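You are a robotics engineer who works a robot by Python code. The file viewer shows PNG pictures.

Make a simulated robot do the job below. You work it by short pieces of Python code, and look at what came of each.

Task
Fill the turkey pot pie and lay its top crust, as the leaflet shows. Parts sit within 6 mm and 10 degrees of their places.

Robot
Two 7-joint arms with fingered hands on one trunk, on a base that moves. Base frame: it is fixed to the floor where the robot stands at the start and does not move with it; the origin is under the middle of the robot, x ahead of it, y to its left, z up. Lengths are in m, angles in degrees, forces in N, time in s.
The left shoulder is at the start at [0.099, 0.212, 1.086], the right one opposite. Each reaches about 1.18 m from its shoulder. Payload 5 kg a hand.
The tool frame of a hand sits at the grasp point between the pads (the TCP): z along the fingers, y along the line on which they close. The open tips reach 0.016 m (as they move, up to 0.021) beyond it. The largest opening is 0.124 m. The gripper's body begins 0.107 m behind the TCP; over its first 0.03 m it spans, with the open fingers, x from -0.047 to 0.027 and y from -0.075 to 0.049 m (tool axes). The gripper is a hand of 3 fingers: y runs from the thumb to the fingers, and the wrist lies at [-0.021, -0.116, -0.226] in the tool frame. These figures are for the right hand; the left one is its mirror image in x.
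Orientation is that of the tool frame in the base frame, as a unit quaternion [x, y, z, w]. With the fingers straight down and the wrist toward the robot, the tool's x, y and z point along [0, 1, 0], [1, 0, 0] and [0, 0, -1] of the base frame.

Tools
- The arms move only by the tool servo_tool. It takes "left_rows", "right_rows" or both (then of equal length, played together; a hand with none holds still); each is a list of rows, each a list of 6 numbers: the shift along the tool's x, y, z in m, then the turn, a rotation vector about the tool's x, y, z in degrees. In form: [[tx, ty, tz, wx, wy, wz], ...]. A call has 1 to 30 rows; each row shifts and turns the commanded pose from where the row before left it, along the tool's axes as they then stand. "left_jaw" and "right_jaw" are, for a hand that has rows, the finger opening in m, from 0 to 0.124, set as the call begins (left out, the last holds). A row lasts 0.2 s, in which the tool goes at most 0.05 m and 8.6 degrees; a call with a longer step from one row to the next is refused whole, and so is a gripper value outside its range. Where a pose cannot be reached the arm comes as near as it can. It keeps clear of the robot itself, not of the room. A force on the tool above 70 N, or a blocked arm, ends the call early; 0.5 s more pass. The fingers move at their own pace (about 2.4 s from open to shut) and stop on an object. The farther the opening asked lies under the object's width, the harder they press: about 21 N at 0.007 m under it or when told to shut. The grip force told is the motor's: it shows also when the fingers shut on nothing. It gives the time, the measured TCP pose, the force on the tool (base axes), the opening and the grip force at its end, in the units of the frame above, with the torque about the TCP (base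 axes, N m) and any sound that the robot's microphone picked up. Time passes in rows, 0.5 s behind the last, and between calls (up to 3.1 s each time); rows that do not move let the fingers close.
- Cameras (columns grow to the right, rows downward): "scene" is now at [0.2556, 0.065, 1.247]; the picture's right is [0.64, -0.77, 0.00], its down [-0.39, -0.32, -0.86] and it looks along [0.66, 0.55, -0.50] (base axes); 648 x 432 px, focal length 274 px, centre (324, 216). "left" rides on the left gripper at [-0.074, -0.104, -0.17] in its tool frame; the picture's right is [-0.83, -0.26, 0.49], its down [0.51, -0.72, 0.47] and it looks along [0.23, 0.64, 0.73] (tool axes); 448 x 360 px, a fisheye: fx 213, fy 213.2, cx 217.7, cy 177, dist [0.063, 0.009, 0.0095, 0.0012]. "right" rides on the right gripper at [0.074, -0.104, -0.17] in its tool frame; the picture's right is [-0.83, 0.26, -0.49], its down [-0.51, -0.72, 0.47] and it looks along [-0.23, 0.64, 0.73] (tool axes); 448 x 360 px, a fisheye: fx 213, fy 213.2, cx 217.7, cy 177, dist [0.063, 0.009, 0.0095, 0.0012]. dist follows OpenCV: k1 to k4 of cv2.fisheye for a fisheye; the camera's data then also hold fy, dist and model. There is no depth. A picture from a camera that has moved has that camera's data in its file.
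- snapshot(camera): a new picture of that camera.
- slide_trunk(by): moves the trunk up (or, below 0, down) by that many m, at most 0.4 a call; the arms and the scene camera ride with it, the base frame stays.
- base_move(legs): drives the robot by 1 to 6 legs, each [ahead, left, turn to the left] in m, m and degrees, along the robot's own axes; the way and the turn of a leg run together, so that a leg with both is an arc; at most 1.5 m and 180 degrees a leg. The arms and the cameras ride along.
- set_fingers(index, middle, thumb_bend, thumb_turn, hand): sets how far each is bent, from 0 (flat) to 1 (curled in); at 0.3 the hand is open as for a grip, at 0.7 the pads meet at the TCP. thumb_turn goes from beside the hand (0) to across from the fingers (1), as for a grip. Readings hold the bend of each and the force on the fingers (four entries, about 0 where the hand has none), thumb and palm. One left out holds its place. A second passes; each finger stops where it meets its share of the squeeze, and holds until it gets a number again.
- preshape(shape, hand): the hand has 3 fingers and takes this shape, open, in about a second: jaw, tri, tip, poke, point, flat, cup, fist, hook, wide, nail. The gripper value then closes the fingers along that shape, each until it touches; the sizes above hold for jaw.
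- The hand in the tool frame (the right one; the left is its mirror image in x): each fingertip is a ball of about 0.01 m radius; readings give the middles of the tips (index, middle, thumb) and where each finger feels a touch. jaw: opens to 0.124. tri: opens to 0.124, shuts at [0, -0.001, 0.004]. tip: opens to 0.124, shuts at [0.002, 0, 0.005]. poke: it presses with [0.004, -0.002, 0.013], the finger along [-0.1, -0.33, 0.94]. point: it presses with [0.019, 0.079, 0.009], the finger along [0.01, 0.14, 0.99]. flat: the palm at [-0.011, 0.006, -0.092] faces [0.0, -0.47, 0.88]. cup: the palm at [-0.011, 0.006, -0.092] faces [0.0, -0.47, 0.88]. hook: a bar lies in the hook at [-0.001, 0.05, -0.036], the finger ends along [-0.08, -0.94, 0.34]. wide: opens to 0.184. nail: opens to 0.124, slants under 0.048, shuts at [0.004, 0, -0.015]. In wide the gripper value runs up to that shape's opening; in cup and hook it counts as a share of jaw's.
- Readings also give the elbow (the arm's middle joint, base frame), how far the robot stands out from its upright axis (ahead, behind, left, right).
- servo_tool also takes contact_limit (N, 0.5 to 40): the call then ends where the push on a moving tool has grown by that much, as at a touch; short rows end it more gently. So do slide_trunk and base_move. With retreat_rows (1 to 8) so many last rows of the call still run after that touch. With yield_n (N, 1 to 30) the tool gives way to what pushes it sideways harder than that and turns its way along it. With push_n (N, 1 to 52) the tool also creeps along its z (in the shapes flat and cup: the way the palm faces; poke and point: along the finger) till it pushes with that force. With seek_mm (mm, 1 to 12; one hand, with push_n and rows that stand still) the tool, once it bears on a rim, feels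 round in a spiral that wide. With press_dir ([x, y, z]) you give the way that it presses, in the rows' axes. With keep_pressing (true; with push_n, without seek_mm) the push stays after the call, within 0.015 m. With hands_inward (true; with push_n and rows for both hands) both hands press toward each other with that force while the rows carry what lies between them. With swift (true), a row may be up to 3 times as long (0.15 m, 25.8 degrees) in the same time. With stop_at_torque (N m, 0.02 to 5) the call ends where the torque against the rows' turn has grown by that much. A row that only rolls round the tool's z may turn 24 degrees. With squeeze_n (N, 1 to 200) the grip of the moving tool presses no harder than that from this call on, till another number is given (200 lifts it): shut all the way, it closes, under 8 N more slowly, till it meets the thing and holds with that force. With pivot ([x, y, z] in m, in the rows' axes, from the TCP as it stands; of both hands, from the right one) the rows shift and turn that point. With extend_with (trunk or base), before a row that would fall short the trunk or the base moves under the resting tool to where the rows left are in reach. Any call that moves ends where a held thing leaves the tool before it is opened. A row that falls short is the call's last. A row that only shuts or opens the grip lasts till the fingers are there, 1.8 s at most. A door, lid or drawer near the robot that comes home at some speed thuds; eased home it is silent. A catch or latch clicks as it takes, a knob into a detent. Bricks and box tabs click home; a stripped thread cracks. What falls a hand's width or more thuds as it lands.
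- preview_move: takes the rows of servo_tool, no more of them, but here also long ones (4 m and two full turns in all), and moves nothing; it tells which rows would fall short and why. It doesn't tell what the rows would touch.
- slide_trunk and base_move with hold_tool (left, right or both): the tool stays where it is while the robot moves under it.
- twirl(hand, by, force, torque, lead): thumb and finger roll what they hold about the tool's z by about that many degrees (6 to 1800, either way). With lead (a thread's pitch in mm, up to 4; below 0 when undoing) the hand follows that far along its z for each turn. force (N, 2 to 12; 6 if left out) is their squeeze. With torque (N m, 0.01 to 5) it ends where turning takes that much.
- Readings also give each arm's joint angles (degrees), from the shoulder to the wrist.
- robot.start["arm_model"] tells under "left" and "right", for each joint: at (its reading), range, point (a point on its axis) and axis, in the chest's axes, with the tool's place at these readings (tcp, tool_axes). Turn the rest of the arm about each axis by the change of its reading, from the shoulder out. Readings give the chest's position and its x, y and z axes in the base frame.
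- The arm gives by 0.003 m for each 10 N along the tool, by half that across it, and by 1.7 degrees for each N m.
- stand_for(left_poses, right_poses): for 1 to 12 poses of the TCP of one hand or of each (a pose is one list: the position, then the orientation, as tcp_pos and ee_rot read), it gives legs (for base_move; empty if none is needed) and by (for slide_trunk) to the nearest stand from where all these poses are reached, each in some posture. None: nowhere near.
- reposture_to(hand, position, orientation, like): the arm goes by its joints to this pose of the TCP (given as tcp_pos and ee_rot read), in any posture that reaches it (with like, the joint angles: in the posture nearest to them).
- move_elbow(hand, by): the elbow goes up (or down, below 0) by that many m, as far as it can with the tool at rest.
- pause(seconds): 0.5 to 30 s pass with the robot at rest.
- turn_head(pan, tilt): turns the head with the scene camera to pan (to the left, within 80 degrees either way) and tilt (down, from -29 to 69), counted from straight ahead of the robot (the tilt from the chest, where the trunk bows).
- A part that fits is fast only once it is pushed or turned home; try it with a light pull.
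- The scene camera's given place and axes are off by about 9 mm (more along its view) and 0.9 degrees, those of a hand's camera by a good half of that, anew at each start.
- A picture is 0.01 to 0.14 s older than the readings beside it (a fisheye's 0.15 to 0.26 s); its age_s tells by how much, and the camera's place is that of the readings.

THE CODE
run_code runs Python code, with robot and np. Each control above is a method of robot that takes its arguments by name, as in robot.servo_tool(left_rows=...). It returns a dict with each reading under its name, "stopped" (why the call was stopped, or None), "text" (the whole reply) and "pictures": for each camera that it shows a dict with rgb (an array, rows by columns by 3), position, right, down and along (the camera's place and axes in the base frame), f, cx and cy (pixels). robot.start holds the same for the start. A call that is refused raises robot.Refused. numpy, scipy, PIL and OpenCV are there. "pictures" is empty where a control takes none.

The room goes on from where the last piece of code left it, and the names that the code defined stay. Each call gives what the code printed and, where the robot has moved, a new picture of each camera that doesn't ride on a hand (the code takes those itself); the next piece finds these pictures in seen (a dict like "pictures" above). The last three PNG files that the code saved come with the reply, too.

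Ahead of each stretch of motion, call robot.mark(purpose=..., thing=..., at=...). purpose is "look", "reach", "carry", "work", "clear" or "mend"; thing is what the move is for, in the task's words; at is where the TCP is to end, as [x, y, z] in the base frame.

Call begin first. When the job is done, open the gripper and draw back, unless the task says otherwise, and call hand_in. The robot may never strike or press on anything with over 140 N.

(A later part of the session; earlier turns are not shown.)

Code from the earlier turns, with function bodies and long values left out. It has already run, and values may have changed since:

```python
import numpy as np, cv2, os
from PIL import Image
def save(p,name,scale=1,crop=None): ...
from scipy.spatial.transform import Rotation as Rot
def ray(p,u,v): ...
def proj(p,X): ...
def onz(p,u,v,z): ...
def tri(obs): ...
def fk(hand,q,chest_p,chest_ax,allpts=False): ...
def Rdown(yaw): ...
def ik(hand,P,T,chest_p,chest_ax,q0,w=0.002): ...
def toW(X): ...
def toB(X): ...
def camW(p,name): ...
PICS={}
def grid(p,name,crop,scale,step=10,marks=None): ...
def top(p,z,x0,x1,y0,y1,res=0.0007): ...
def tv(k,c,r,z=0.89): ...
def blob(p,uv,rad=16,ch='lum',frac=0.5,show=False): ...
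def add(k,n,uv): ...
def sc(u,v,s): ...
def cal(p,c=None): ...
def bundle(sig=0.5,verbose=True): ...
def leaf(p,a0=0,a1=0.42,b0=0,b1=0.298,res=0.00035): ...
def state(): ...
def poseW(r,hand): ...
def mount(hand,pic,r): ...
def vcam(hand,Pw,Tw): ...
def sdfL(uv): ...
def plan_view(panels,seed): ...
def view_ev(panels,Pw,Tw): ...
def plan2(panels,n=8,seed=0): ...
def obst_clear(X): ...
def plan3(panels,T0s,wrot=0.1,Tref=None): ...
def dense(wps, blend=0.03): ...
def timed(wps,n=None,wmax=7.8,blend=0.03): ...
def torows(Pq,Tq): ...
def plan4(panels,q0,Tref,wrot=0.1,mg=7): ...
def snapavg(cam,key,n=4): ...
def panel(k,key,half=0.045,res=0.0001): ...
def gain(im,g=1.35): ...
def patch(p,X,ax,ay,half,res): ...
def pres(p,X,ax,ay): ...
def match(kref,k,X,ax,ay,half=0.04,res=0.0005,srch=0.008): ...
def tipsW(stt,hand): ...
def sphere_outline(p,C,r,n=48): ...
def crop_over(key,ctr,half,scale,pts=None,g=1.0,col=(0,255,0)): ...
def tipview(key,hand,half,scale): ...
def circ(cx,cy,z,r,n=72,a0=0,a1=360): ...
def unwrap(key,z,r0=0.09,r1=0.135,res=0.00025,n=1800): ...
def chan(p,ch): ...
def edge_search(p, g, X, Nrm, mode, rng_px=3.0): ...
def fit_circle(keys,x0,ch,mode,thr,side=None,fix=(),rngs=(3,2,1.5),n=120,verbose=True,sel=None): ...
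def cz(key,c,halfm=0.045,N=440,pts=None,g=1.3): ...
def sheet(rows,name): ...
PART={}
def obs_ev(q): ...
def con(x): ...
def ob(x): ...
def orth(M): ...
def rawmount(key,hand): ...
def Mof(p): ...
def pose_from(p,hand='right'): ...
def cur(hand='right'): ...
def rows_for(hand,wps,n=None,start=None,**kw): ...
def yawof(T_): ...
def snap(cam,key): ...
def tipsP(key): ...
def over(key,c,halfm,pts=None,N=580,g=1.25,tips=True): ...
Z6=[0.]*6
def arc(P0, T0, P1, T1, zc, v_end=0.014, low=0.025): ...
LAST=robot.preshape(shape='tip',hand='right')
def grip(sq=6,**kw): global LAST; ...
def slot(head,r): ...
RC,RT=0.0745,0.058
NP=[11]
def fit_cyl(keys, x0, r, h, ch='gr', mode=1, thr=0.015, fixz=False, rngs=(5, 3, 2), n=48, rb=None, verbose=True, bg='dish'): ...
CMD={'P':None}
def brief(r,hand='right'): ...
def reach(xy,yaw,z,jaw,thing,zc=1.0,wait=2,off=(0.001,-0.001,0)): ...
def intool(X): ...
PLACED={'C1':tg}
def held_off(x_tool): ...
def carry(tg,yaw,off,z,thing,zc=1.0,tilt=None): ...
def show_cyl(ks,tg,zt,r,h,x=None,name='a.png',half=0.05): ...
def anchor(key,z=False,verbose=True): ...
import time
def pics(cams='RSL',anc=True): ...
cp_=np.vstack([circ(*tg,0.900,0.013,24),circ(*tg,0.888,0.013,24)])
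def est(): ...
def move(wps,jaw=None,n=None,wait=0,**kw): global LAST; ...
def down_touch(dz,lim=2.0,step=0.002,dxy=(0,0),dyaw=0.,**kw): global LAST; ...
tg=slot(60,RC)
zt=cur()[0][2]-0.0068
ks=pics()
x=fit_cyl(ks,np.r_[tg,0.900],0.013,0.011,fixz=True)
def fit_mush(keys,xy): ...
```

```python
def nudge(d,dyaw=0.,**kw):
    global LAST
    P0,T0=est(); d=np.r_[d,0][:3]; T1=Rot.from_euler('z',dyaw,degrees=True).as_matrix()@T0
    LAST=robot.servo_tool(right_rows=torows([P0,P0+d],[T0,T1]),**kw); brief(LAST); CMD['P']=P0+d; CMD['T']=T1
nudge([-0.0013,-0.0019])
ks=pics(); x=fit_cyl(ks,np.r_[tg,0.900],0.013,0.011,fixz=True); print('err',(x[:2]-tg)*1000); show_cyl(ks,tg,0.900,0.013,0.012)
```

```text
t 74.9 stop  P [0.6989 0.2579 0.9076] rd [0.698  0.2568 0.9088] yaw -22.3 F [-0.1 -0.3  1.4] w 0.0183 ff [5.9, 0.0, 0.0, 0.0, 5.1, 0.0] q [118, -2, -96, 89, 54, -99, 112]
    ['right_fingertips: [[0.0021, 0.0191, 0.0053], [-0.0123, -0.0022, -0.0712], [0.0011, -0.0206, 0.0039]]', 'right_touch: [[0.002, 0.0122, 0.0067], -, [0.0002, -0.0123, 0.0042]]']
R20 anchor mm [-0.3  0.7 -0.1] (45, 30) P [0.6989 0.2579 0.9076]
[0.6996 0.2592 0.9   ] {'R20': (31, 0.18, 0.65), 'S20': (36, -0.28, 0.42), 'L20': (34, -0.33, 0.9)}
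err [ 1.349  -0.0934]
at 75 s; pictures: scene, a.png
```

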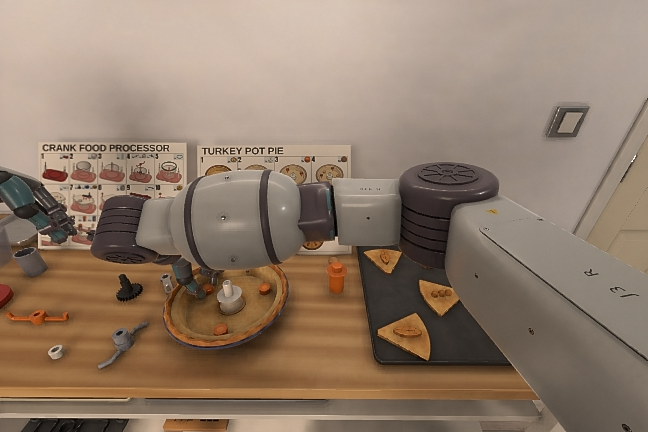

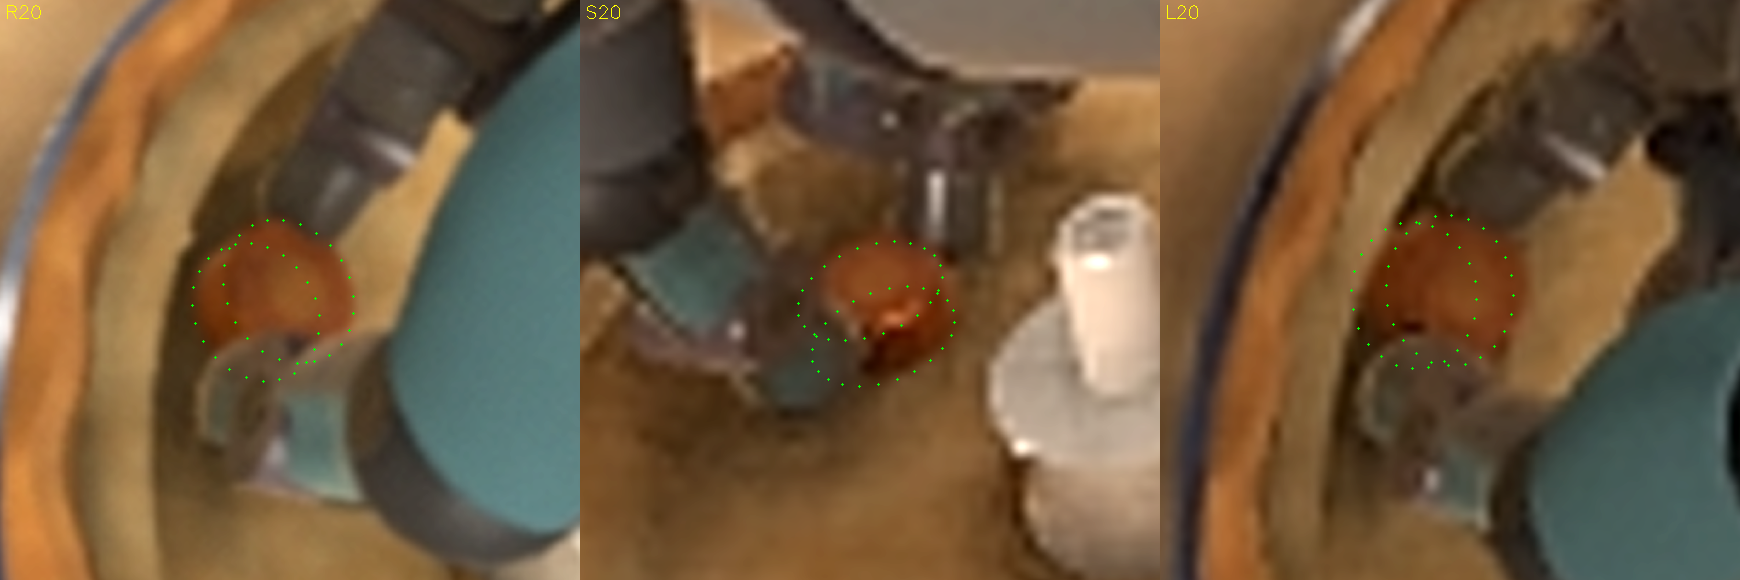

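```python
PLACED['C3']=tg
def topg(key,z,x0,x1,y0,y1,res=0.0005,g=1.5,pts=None,gridstep=0.05):
    im=gain(top(cal(PICS[key]),z,x0,x1,y0,y1,res),g)
    if gridstep:
        for x_ in np.arange(np.ceil(x0/gridstep)*gridstep,x1,gridstep):
            for y_ in np.arange(np.ceil(y0/gridstep)*gridstep,y1,gridstep):
                cv2.drawMarker(im,(int(round((y1-y_)/res)),int(round((x1-x_)/res))),(0,255,255),0,7,1)
            cv2.putText(im,'%.2f'%x_,(0,int((x1-x_)/res)-3),0,0.4,(0,255,255))
        for y_ in np.arange(np.ceil(y0/gridstep)*gridstep,y1,gridstep): cv2.putText(im,'%.2f'%y_,(int((y1-y_)/res),12),0,0.4,(0,255,255))
    if pts is not None:
        for a in pts: cv2.circle(im,(int(round((y1-a[1])/res)),int(round((x1-a[0])/res))),1,(0,255,0),-1)
    return im
Image.fromarray(np.vstack([topg('R0',0.887,0.5,0.92,-0.65,-0.08,g=1.2),topg('S2',0.887,0.5,0.92,-0.65,-0.08,g=1.7)])).save('a.png')
```

```text
at 75 s; pictures: a.png
```

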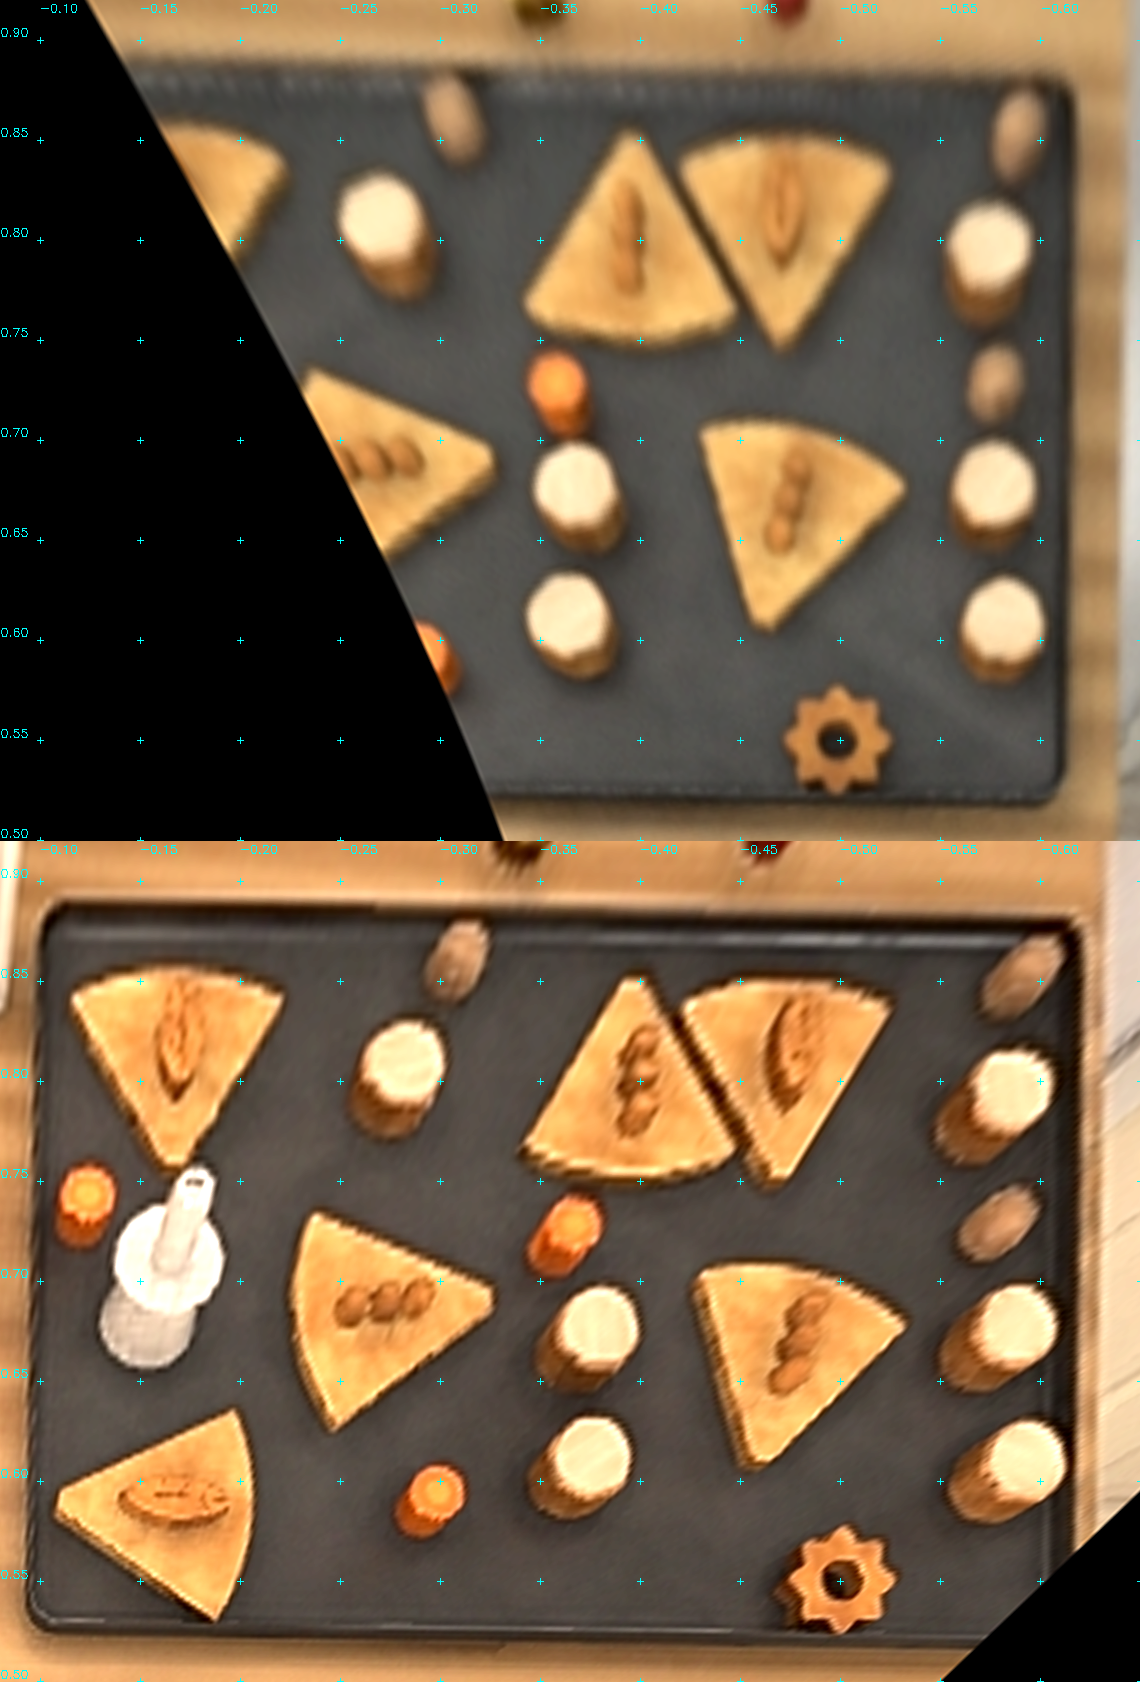

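```python
LFIX=PICS['L17']['position'].copy(); SFIX=PICS['S17']['position'].copy()
def pics(cams='RSL',anc=True):
    NP[0]+=1; ks=[]
    for c in cams:
        k='%s%d'%(c,NP[0]); snap({'R':'right','S':'scene','L':'left'}[c],k); ks.append(k)
        if c=='R' and anc:
            d=anchor(k,verbose=False); print(k,'anchor mm',(d*1000).round(1),PICS[k]['anch'])
        elif c!='R':
            fx=LFIX if c=='L' else SFIX; PICS[k]['position']=fx.copy(); d=anchor(k,verbose=False)
            if PICS[k]['anch'][0]<60 or np.linalg.norm(d)>0.002: PICS[k]['position']=fx.copy()
    return ks
def est():
    Pc_,Tc_=cur(); Pm=0.6*Pc_+0.4*poseW(LAST,'right')[0]
    if CMD['P'] is not None: 
        d=Pm-CMD['P']; Pm=CMD['P']+d*np.array([0.4,0.4,1.0 if CMD.get('zfree') else 0.4]) if np.linalg.norm(d[:2])<0.006 else Pm
    if CMD.get('T') is not None:
        e=Rot.from_matrix(Tc_@CMD['T'].T).as_rotvec()
        if np.degrees(np.linalg.norm(e))<1.5: Tc_=Rot.from_rotvec(0.3*e).as_matrix()@CMD['T']
    return Pm,Tc_
def move(wps,jaw=None,n=None,wait=0,settle=1,**kw):
    global LAST
    rows,Pq,Tq=rows_for('right',wps,n=n,start=est()); rows=[Z6]*wait+rows+[Z6]*settle
    assert len(rows)<=30,len(rows)
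    pv=robot.preview_move(right_rows=rows)
    if not pv['text'].startswith('every'): print(pv['text']); raise RuntimeError('out of reach')
    if jaw is not None: kw['right_jaw']=float(jaw)
    LAST=robot.servo_tool(right_rows=rows,**kw); print('rows',len(rows),end=' '); brief(LAST)
    ok=LAST['stopped'] is None
    CMD['P']=Pq[-1].copy() if ok else None; CMD['T']=Tq[-1].copy() if ok else None; CMD['zfree']=False
    Pn,Tn=cur(); print('    err mm',((Pn-Pq[-1])*1000).round(1),'deg',np.degrees(Rot.from_matrix(Tn@Tq[-1].T).as_rotvec()).round(2))
reach(PART['M3'][:2],40,0.912,0.030,'a mushroom')
ks=pics(anc=False)
x=fit_cyl(ks[:1],np.r_[PART['M3'][:2],0.889],0.0125,0.006,ch='r',mode=-1,thr=0.008,fixz=True,rngs=(5,3,2),rb=0.013,bg='tray'); print('in tool',intool(x).round(4))
tg=PLACED['C3']; cp_=np.vstack([circ(*tg,0.900,0.013,24),circ(*tg,0.888,0.013,24)])
sheet([[over(ks[0],x,0.06,np.vstack([circ(*x,0.0125,24),circ(*x[:2],0.883,0.013,24)])),over(ks[1],np.r_[tg,0.9],0.05,cp_,tips=False),over(ks[2],np.r_[tg,0.9],0.05,cp_,tips=False)]],'a.png')
save(PICS[ks[0]],'b.png',2.5)
```

```text
rows 30 t 82.1 stop  P [ 0.7286 -0.5781  0.9091] rd [ 0.7283 -0.5789  0.9108] yaw 39.9 F [-0.2 -0.1 -1.2] w 0.0294 ff [0.0, 0.0, 0.0, 0.1, 0.1, 0.0] q [111, 78, -88, 83, 114, -55, -44]
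    ['right_fingertips: [[0.001, 0.0249, 0.0051], [-0.0126, -0.0044, -0.0569], [-0.0002, -0.026, 0.0038]]']
    err mm [-0.1 -0.8 -2.9] deg [-0.04  0.   -0.14]
[ 0.7273 -0.5786  0.889 ] {'R21': (39, -0.4, 0.41)}
in tool [ 0.0004 -0.0013  0.0201]
at 82 s; pictures: scene, a.png, b.png
```

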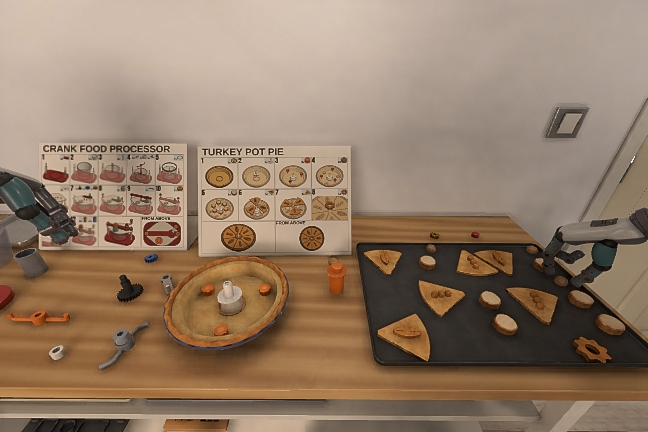

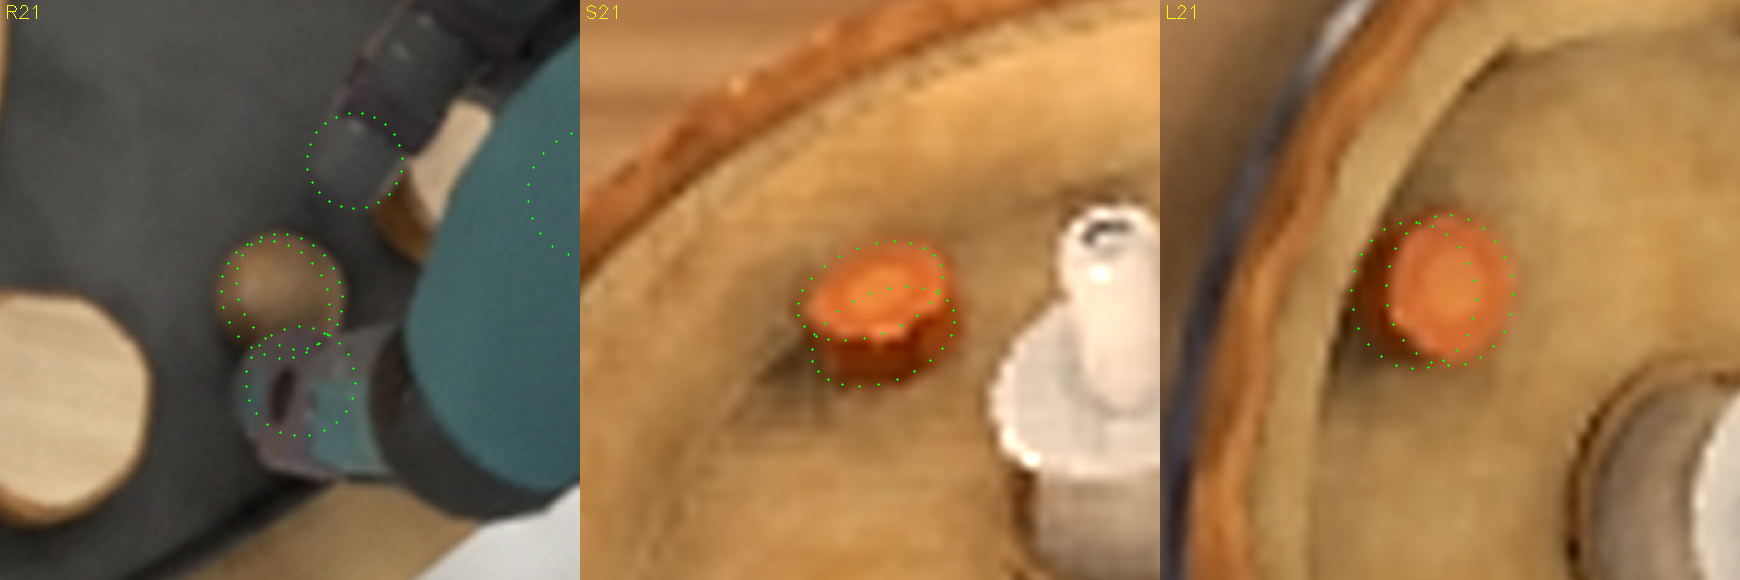

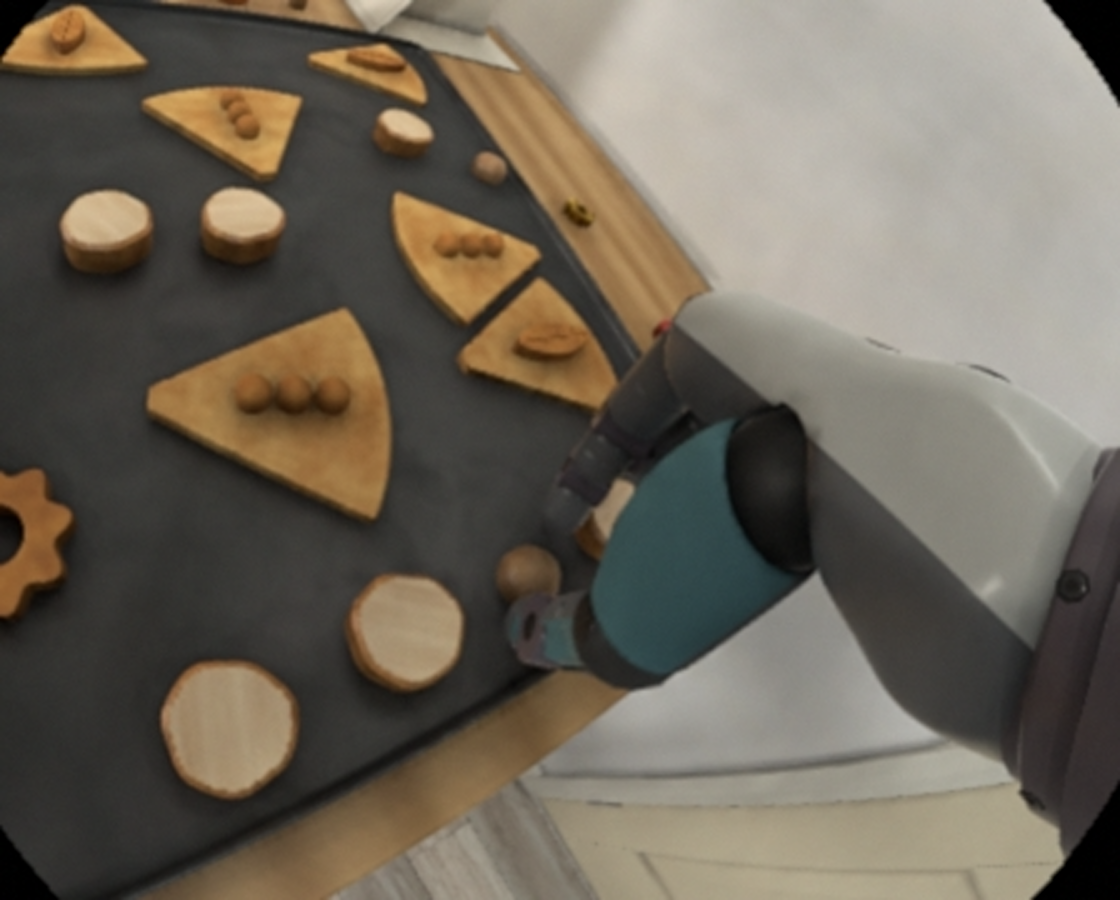

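```python
down_touch(0.013,step=0.0026,lim=2.0)
grip(6)
ks=pics('R',anc=False)
sheet([[over(ks[0],x,0.05,np.vstack([circ(*x,0.0125,24),circ(*x[:2],0.883,0.013,24)]))]],'a.png')
```

```text
t 83.8 stop stopped in row 5 (right hand): the force on the tool changed P [ 0.7293 -0.5768  0.9   ] rd [ 0.7296 -0.5782  0.9013] yaw 39.8 F [0.7 0.5 1. ] w 0.0292 ff [0.3, 0.1, 0.0, 0.1, 0.0, 0.1] q [110, 78, -88, 82, 114, -54, -45]
    ['right_fingertips: [[0.001, 0.0249, 0.0051], [-0.0126, -0.0044, -0.0569], [-0.0002, -0.026, 0.0038]]']
t 85.0 stop  P [ 0.7293 -0.5769  0.9001] rd [ 0.7295 -0.5783  0.9013] yaw 39.8 F [-0.3 -0.7  0.7] w 0.0217 ff [3.5, 0.0, 0.0, 0.0, 3.6, 0.0] q [110, 78, -88, 82, 114, -54, -45]
    ['right_mean force: [0.23, 0.23, 0.61]', 'right_fingertips: [[0.0023, 0.0192, 0.0056], [-0.0128, -0.0048, -0.0621], [-0.0004, -0.021, 0.0031]]', 'right_touch: [[0.0015, 0.0119, 0.0077], -, [0.0017, -0.0126, 0.0067]]']
at 85 s; pictures: scene, a.png
```

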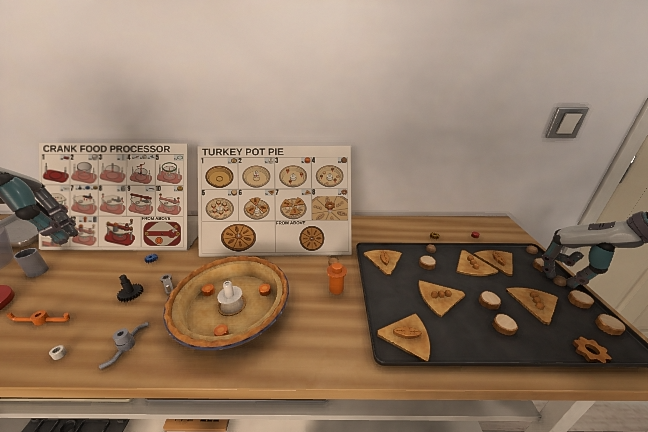

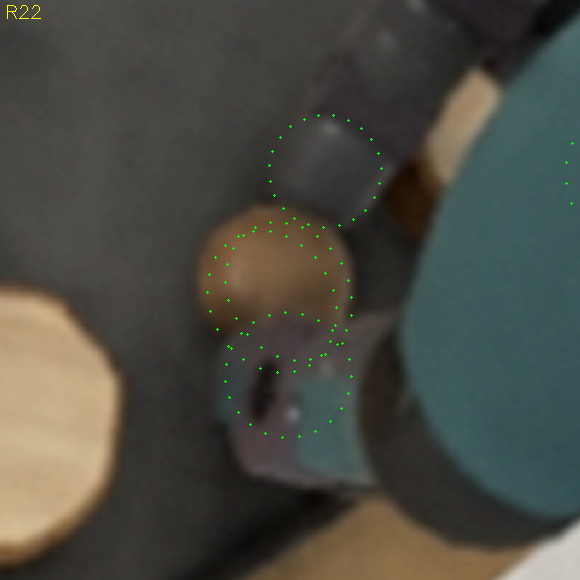

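```python
def meas_mush(ks,tg,zt):
    x=fit_cyl(ks,np.r_[tg,zt],0.013,0.006,ch='lr',mode=1,thr=0.015,fixz=True); print('corr',((tg-x[:2])*1000).round(1))
    for k in ks: fit_cyl([k],x,0.013,0.006,ch='lr',mode=1,thr=0.015,fixz=True)
    show_cyl(ks,tg,zt,0.013,0.006); return x
tg=slot(120,RC); carry(tg,30,held_off(0.0015),0.9135,'a mushroom')
ks=pics(); x=meas_mush(ks,tg,cur()[0][2]-0.012)
```

```text
rows 27 t 87.9 stop stopped in row 12 (right hand): the held thing left the tool P [ 0.6936 -0.266   1.0033] rd [ 0.691  -0.2687  1.0025] yaw 36.4 F [-0.9  0.1 -0.3] w 0.0105 ff [0.0, 0.1, 0.0, 0.1, 0.0, 0.0] q [121, 69, -87, 116, 85, -57, 12]
    ['right_fingertips: [[0.0029, 0.0138, 0.0054], [-0.013, -0.0052, -0.0565], [0.0001, -0.0151, 0.0031]]']
    err mm [  68.3 -524.5   89.8] deg [-0.05  0.06  6.35]
R23 anchor mm [-2.5 -1.9  1.5] (96, 0)
[0.6271 0.2667 0.9913] {'S23': (23, -0.07, 0.29), 'L23': (17, 0.09, 0.48)}
corr [-3.4 -7.4]
[0.6271 0.2667 0.9913] {}
[0.6266 0.2665 0.9913] {'S23': (23, -0.1, 0.31)}
[0.6279 0.2677 0.9913] {'L23': (17, 0.2, 0.4)}
at 88 s; pictures: scene, a.png
```

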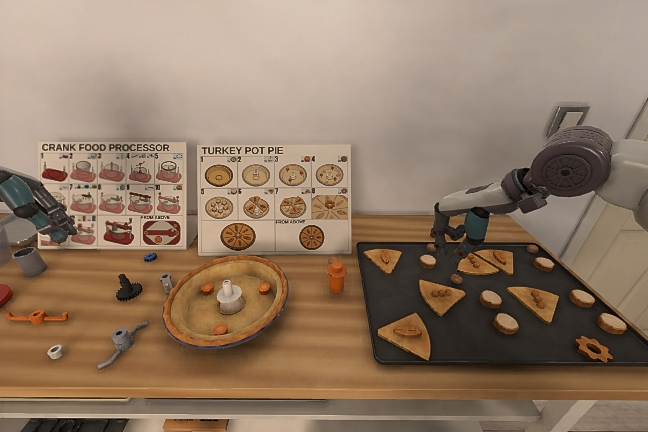

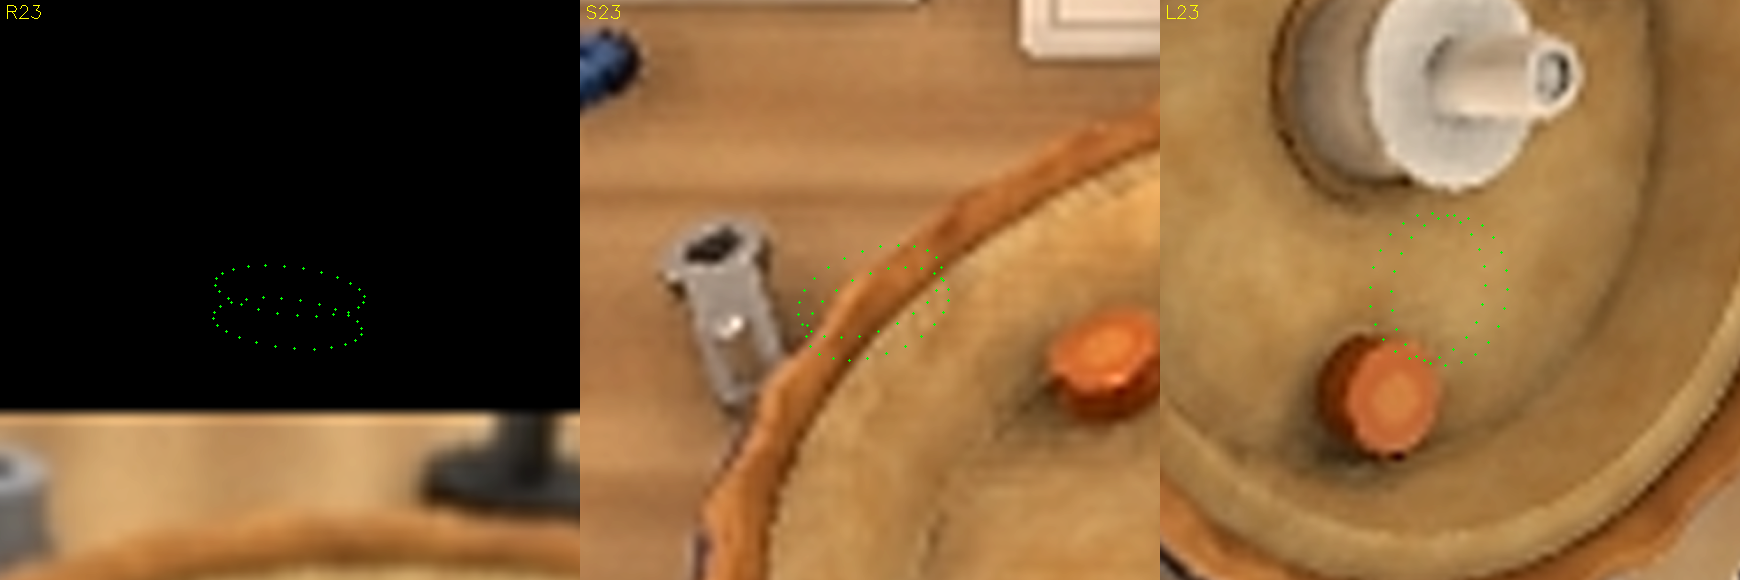

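```python
print(LAST['text'][-400:])
ks=pics('RS',anc=False)
save(PICS[ks[0]],'a.png',2.5)
Image.fromarray(np.vstack([topg(ks[1],0.887,0.55,0.92,-0.65,-0.08,g=1.7),topg('S21',0.887,0.55,0.92,-0.65,-0.08,g=1.7)])).save('b.png')
save(PICS[ks[1]],'c.png',8,(400,235,530,320))
```

```text
trunk travel left (down, up): [-0.399, 0.165]
robot x, y, heading: [-0.0156, 0.4761, 25.2]
stands out: [0.754, 0.273, 0.754, 0.732]
chest position: [0.0413, 0.4986, 1.2094]
chest axes: [[0.7834, 0.3694, -0.4998], [-0.4252, 0.9051, 0.0024], [0.4533, 0.2106, 0.8661]]
head pan, tilt: [-0.1, 30.1]
stopped in row 12 (right hand): the held thing left the tool; the commanded pose is now the measured one
at 88 s; pictures: a.png, b.png, c.png
```

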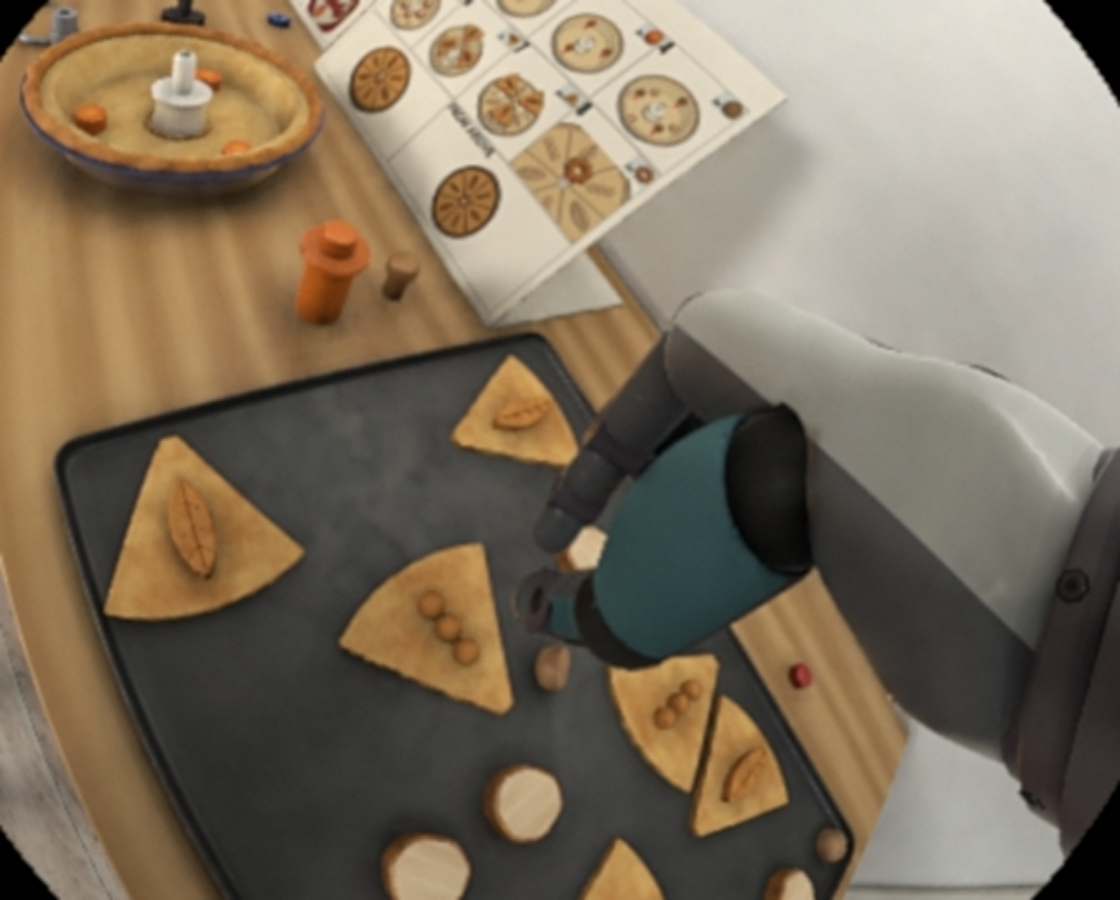

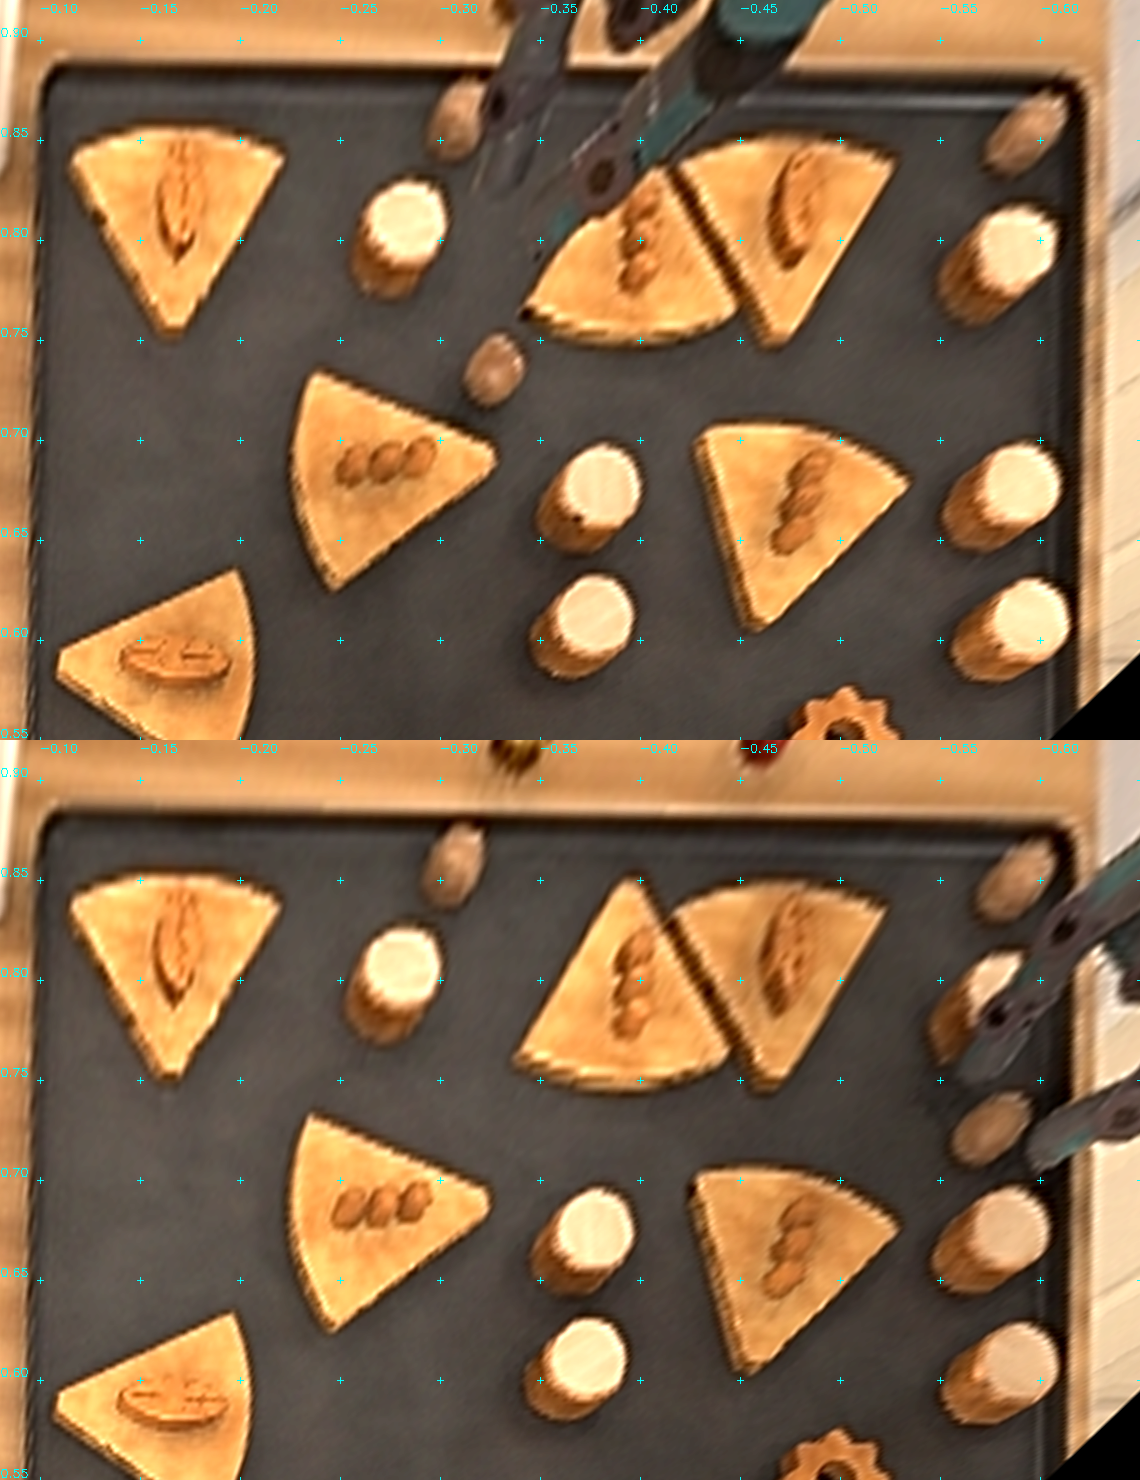

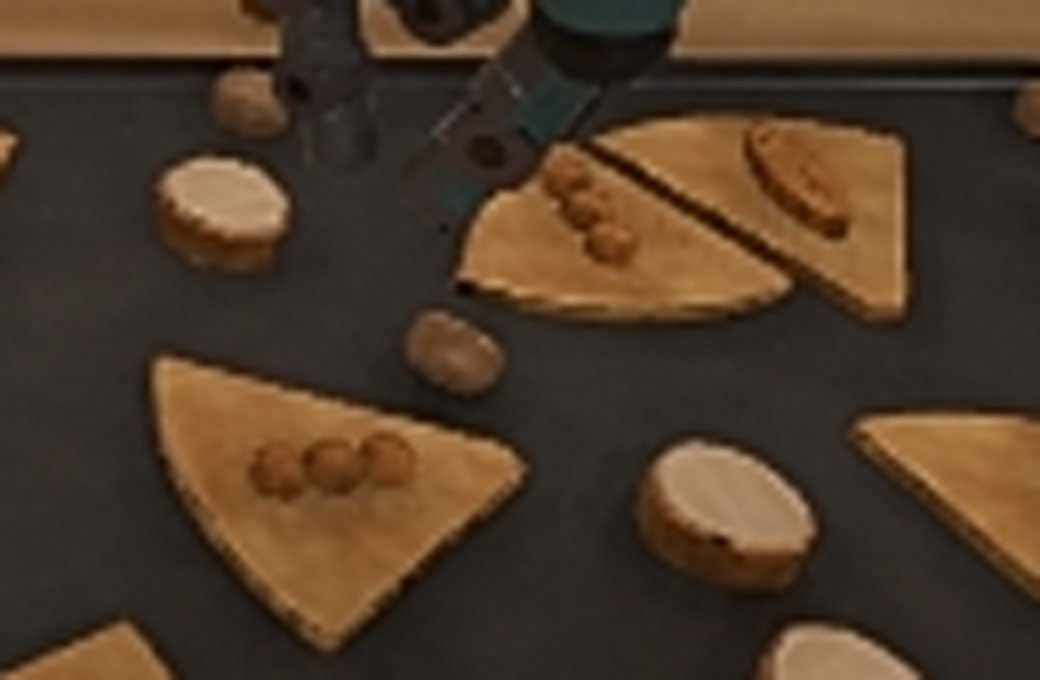

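```python
robot.mark(purpose='mend',thing='the dropped mushroom',at=toB([0.73,-0.325,0.9]).tolist())
LAST=robot.preshape(shape='nail',hand='right'); brief(LAST); CMD['P']=None; CMD['T']=None
ks=pics('RS',anc=False)
save(PICS[ks[0]],'a.png',2.5)
save(PICS[ks[1]],'c.png',8,(400,235,530,320))
```

```text
t 89.0 stop  P [ 0.692  -0.2671  1.0018] rd [ 0.6917 -0.2676  1.0023] yaw 36.3 F [-0.2  1.1 -0.5] w 0.1152 ff [0.1, 0.1, 0.0, 0.0, 0.0, 0.1] q [121, 69, -87, 116, 85, -57, 12]
    ['right_fingertips: [[0.0012, 0.0676, 0.004], [-0.013, -0.0052, -0.0565], [0.0, -0.0678, 0.0036]]']
at 89 s; pictures: scene, a.png, c.png
```

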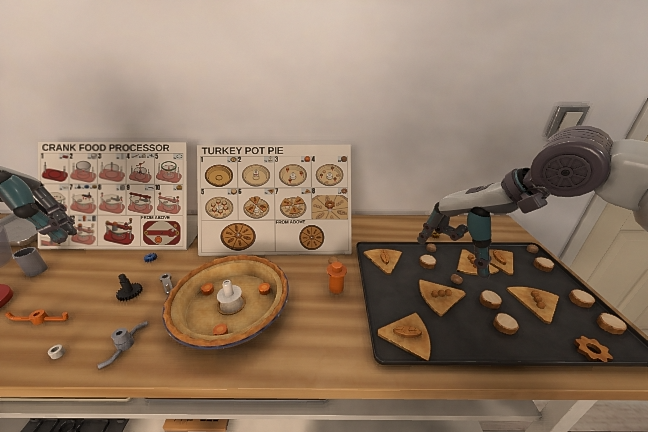

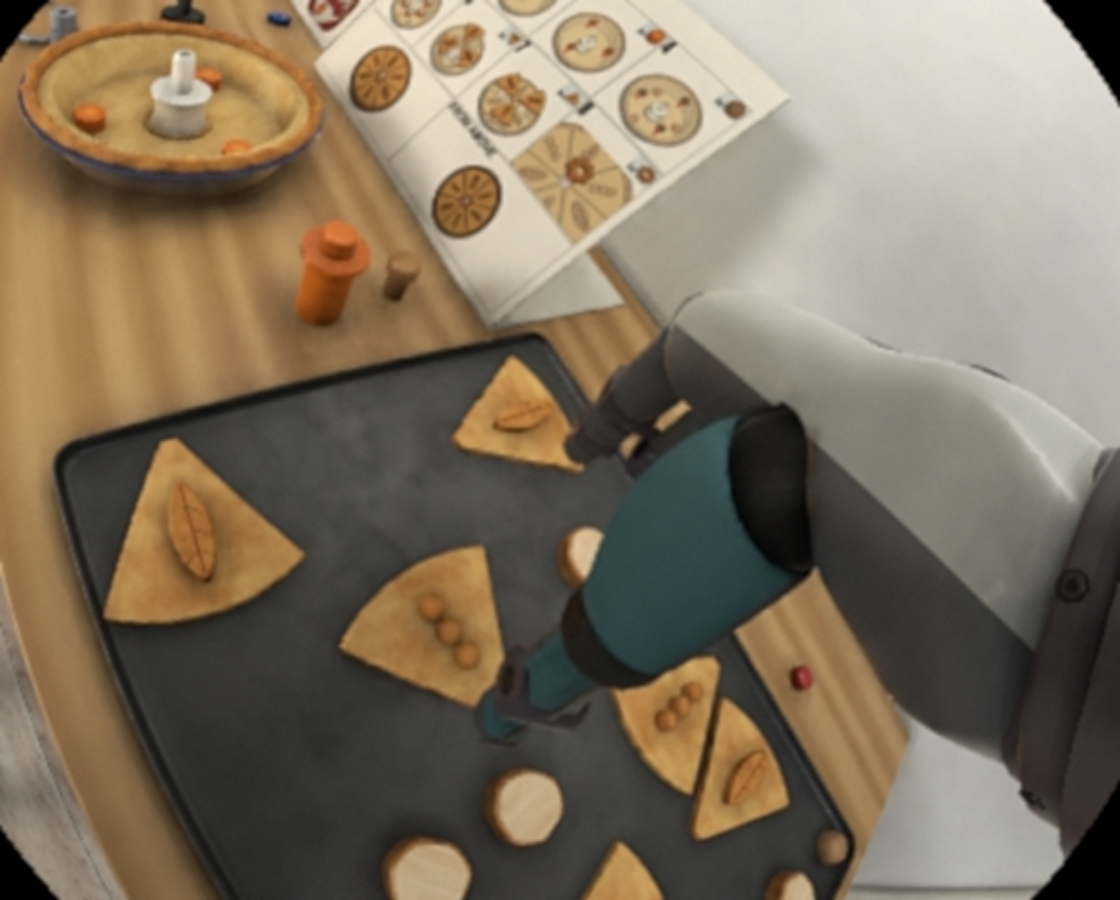

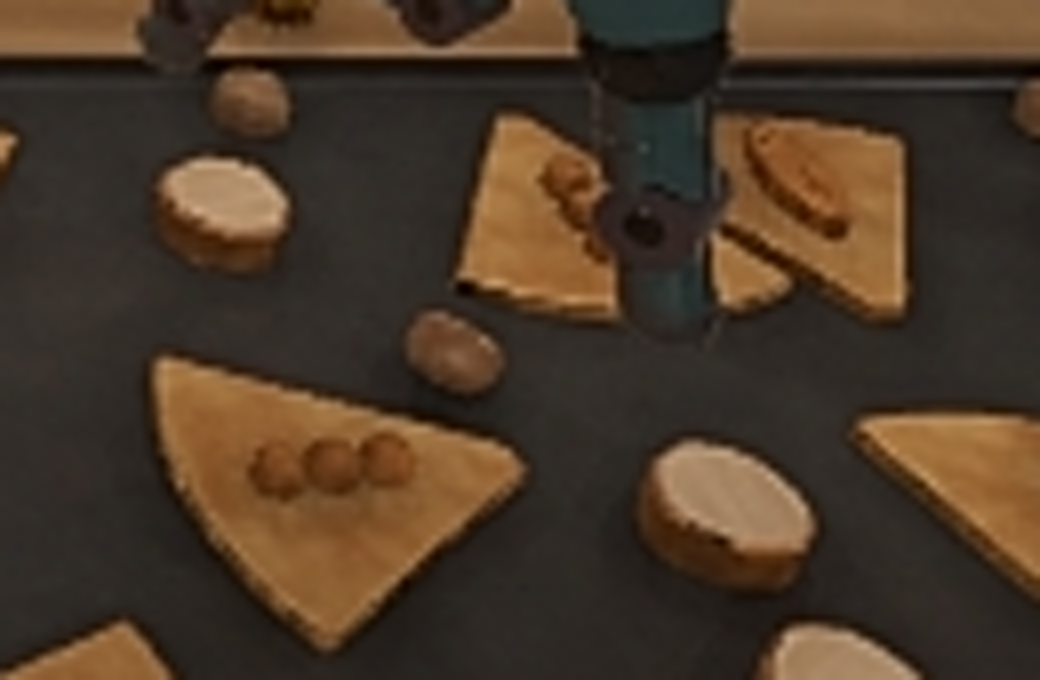

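```python
Xm,e=tri([(cal(PICS['R24']),*sc(552,667,2.5)),(cal(PICS['S24']),400+455/8-.44,235+352/8-.44)]); print(Xm,e,cal(PICS['R24'])['position'],cal(PICS['S24'])['position'])
snapavg('scene','S25',6)
ax=np.vstack([Xm+np.outer(np.linspace(0.018,0.026,6),[1,0,0]),Xm+np.outer(np.linspace(0.018,0.021,3),[0,1,0])])
sheet([[over(k,Xm,0.028,ax,tips=False,g=1.8) for k in ('R24','R23','S25')],[over('R21',[0.8595,-0.309,0.888],0.028,None,tips=False,g=1.8),over('R24',[0.852,-0.59,0.888],0.028,None,tips=False,g=1.8),over('R3',[0.8595,-0.309,0.888],0.028,None,tips=False,g=1.8)]],'a.png')
Image.fromarray(np.hstack([topg('R24',Xm[2],Xm[0]-.04,Xm[0]+.04,Xm[1]-.04,Xm[1]+.04,0.0001,1.8,gridstep=0.02),topg('S25',Xm[2],Xm[0]-.04,Xm[0]+.04,Xm[1]-.04,Xm[1]+.04,0.0001,2.2,gridstep=0.02)])).save('b.png')
Image.fromarray(gain(np.hstack([leaf(cal(PICS[k]),0.37,0.42,0.025,0.06,0.00008) for k in ('R9','S3')]),1.2)).save('c.png')
```

```text
[ 0.7254 -0.3197  0.8972] [array([-0.3,  1. ]), array([-0.6, -0.4])] [ 0.5682 -0.2658  1.1683] [0.2431 0.0013 1.3516]
at 89 s; pictures: a.png, b.png, c.png
```

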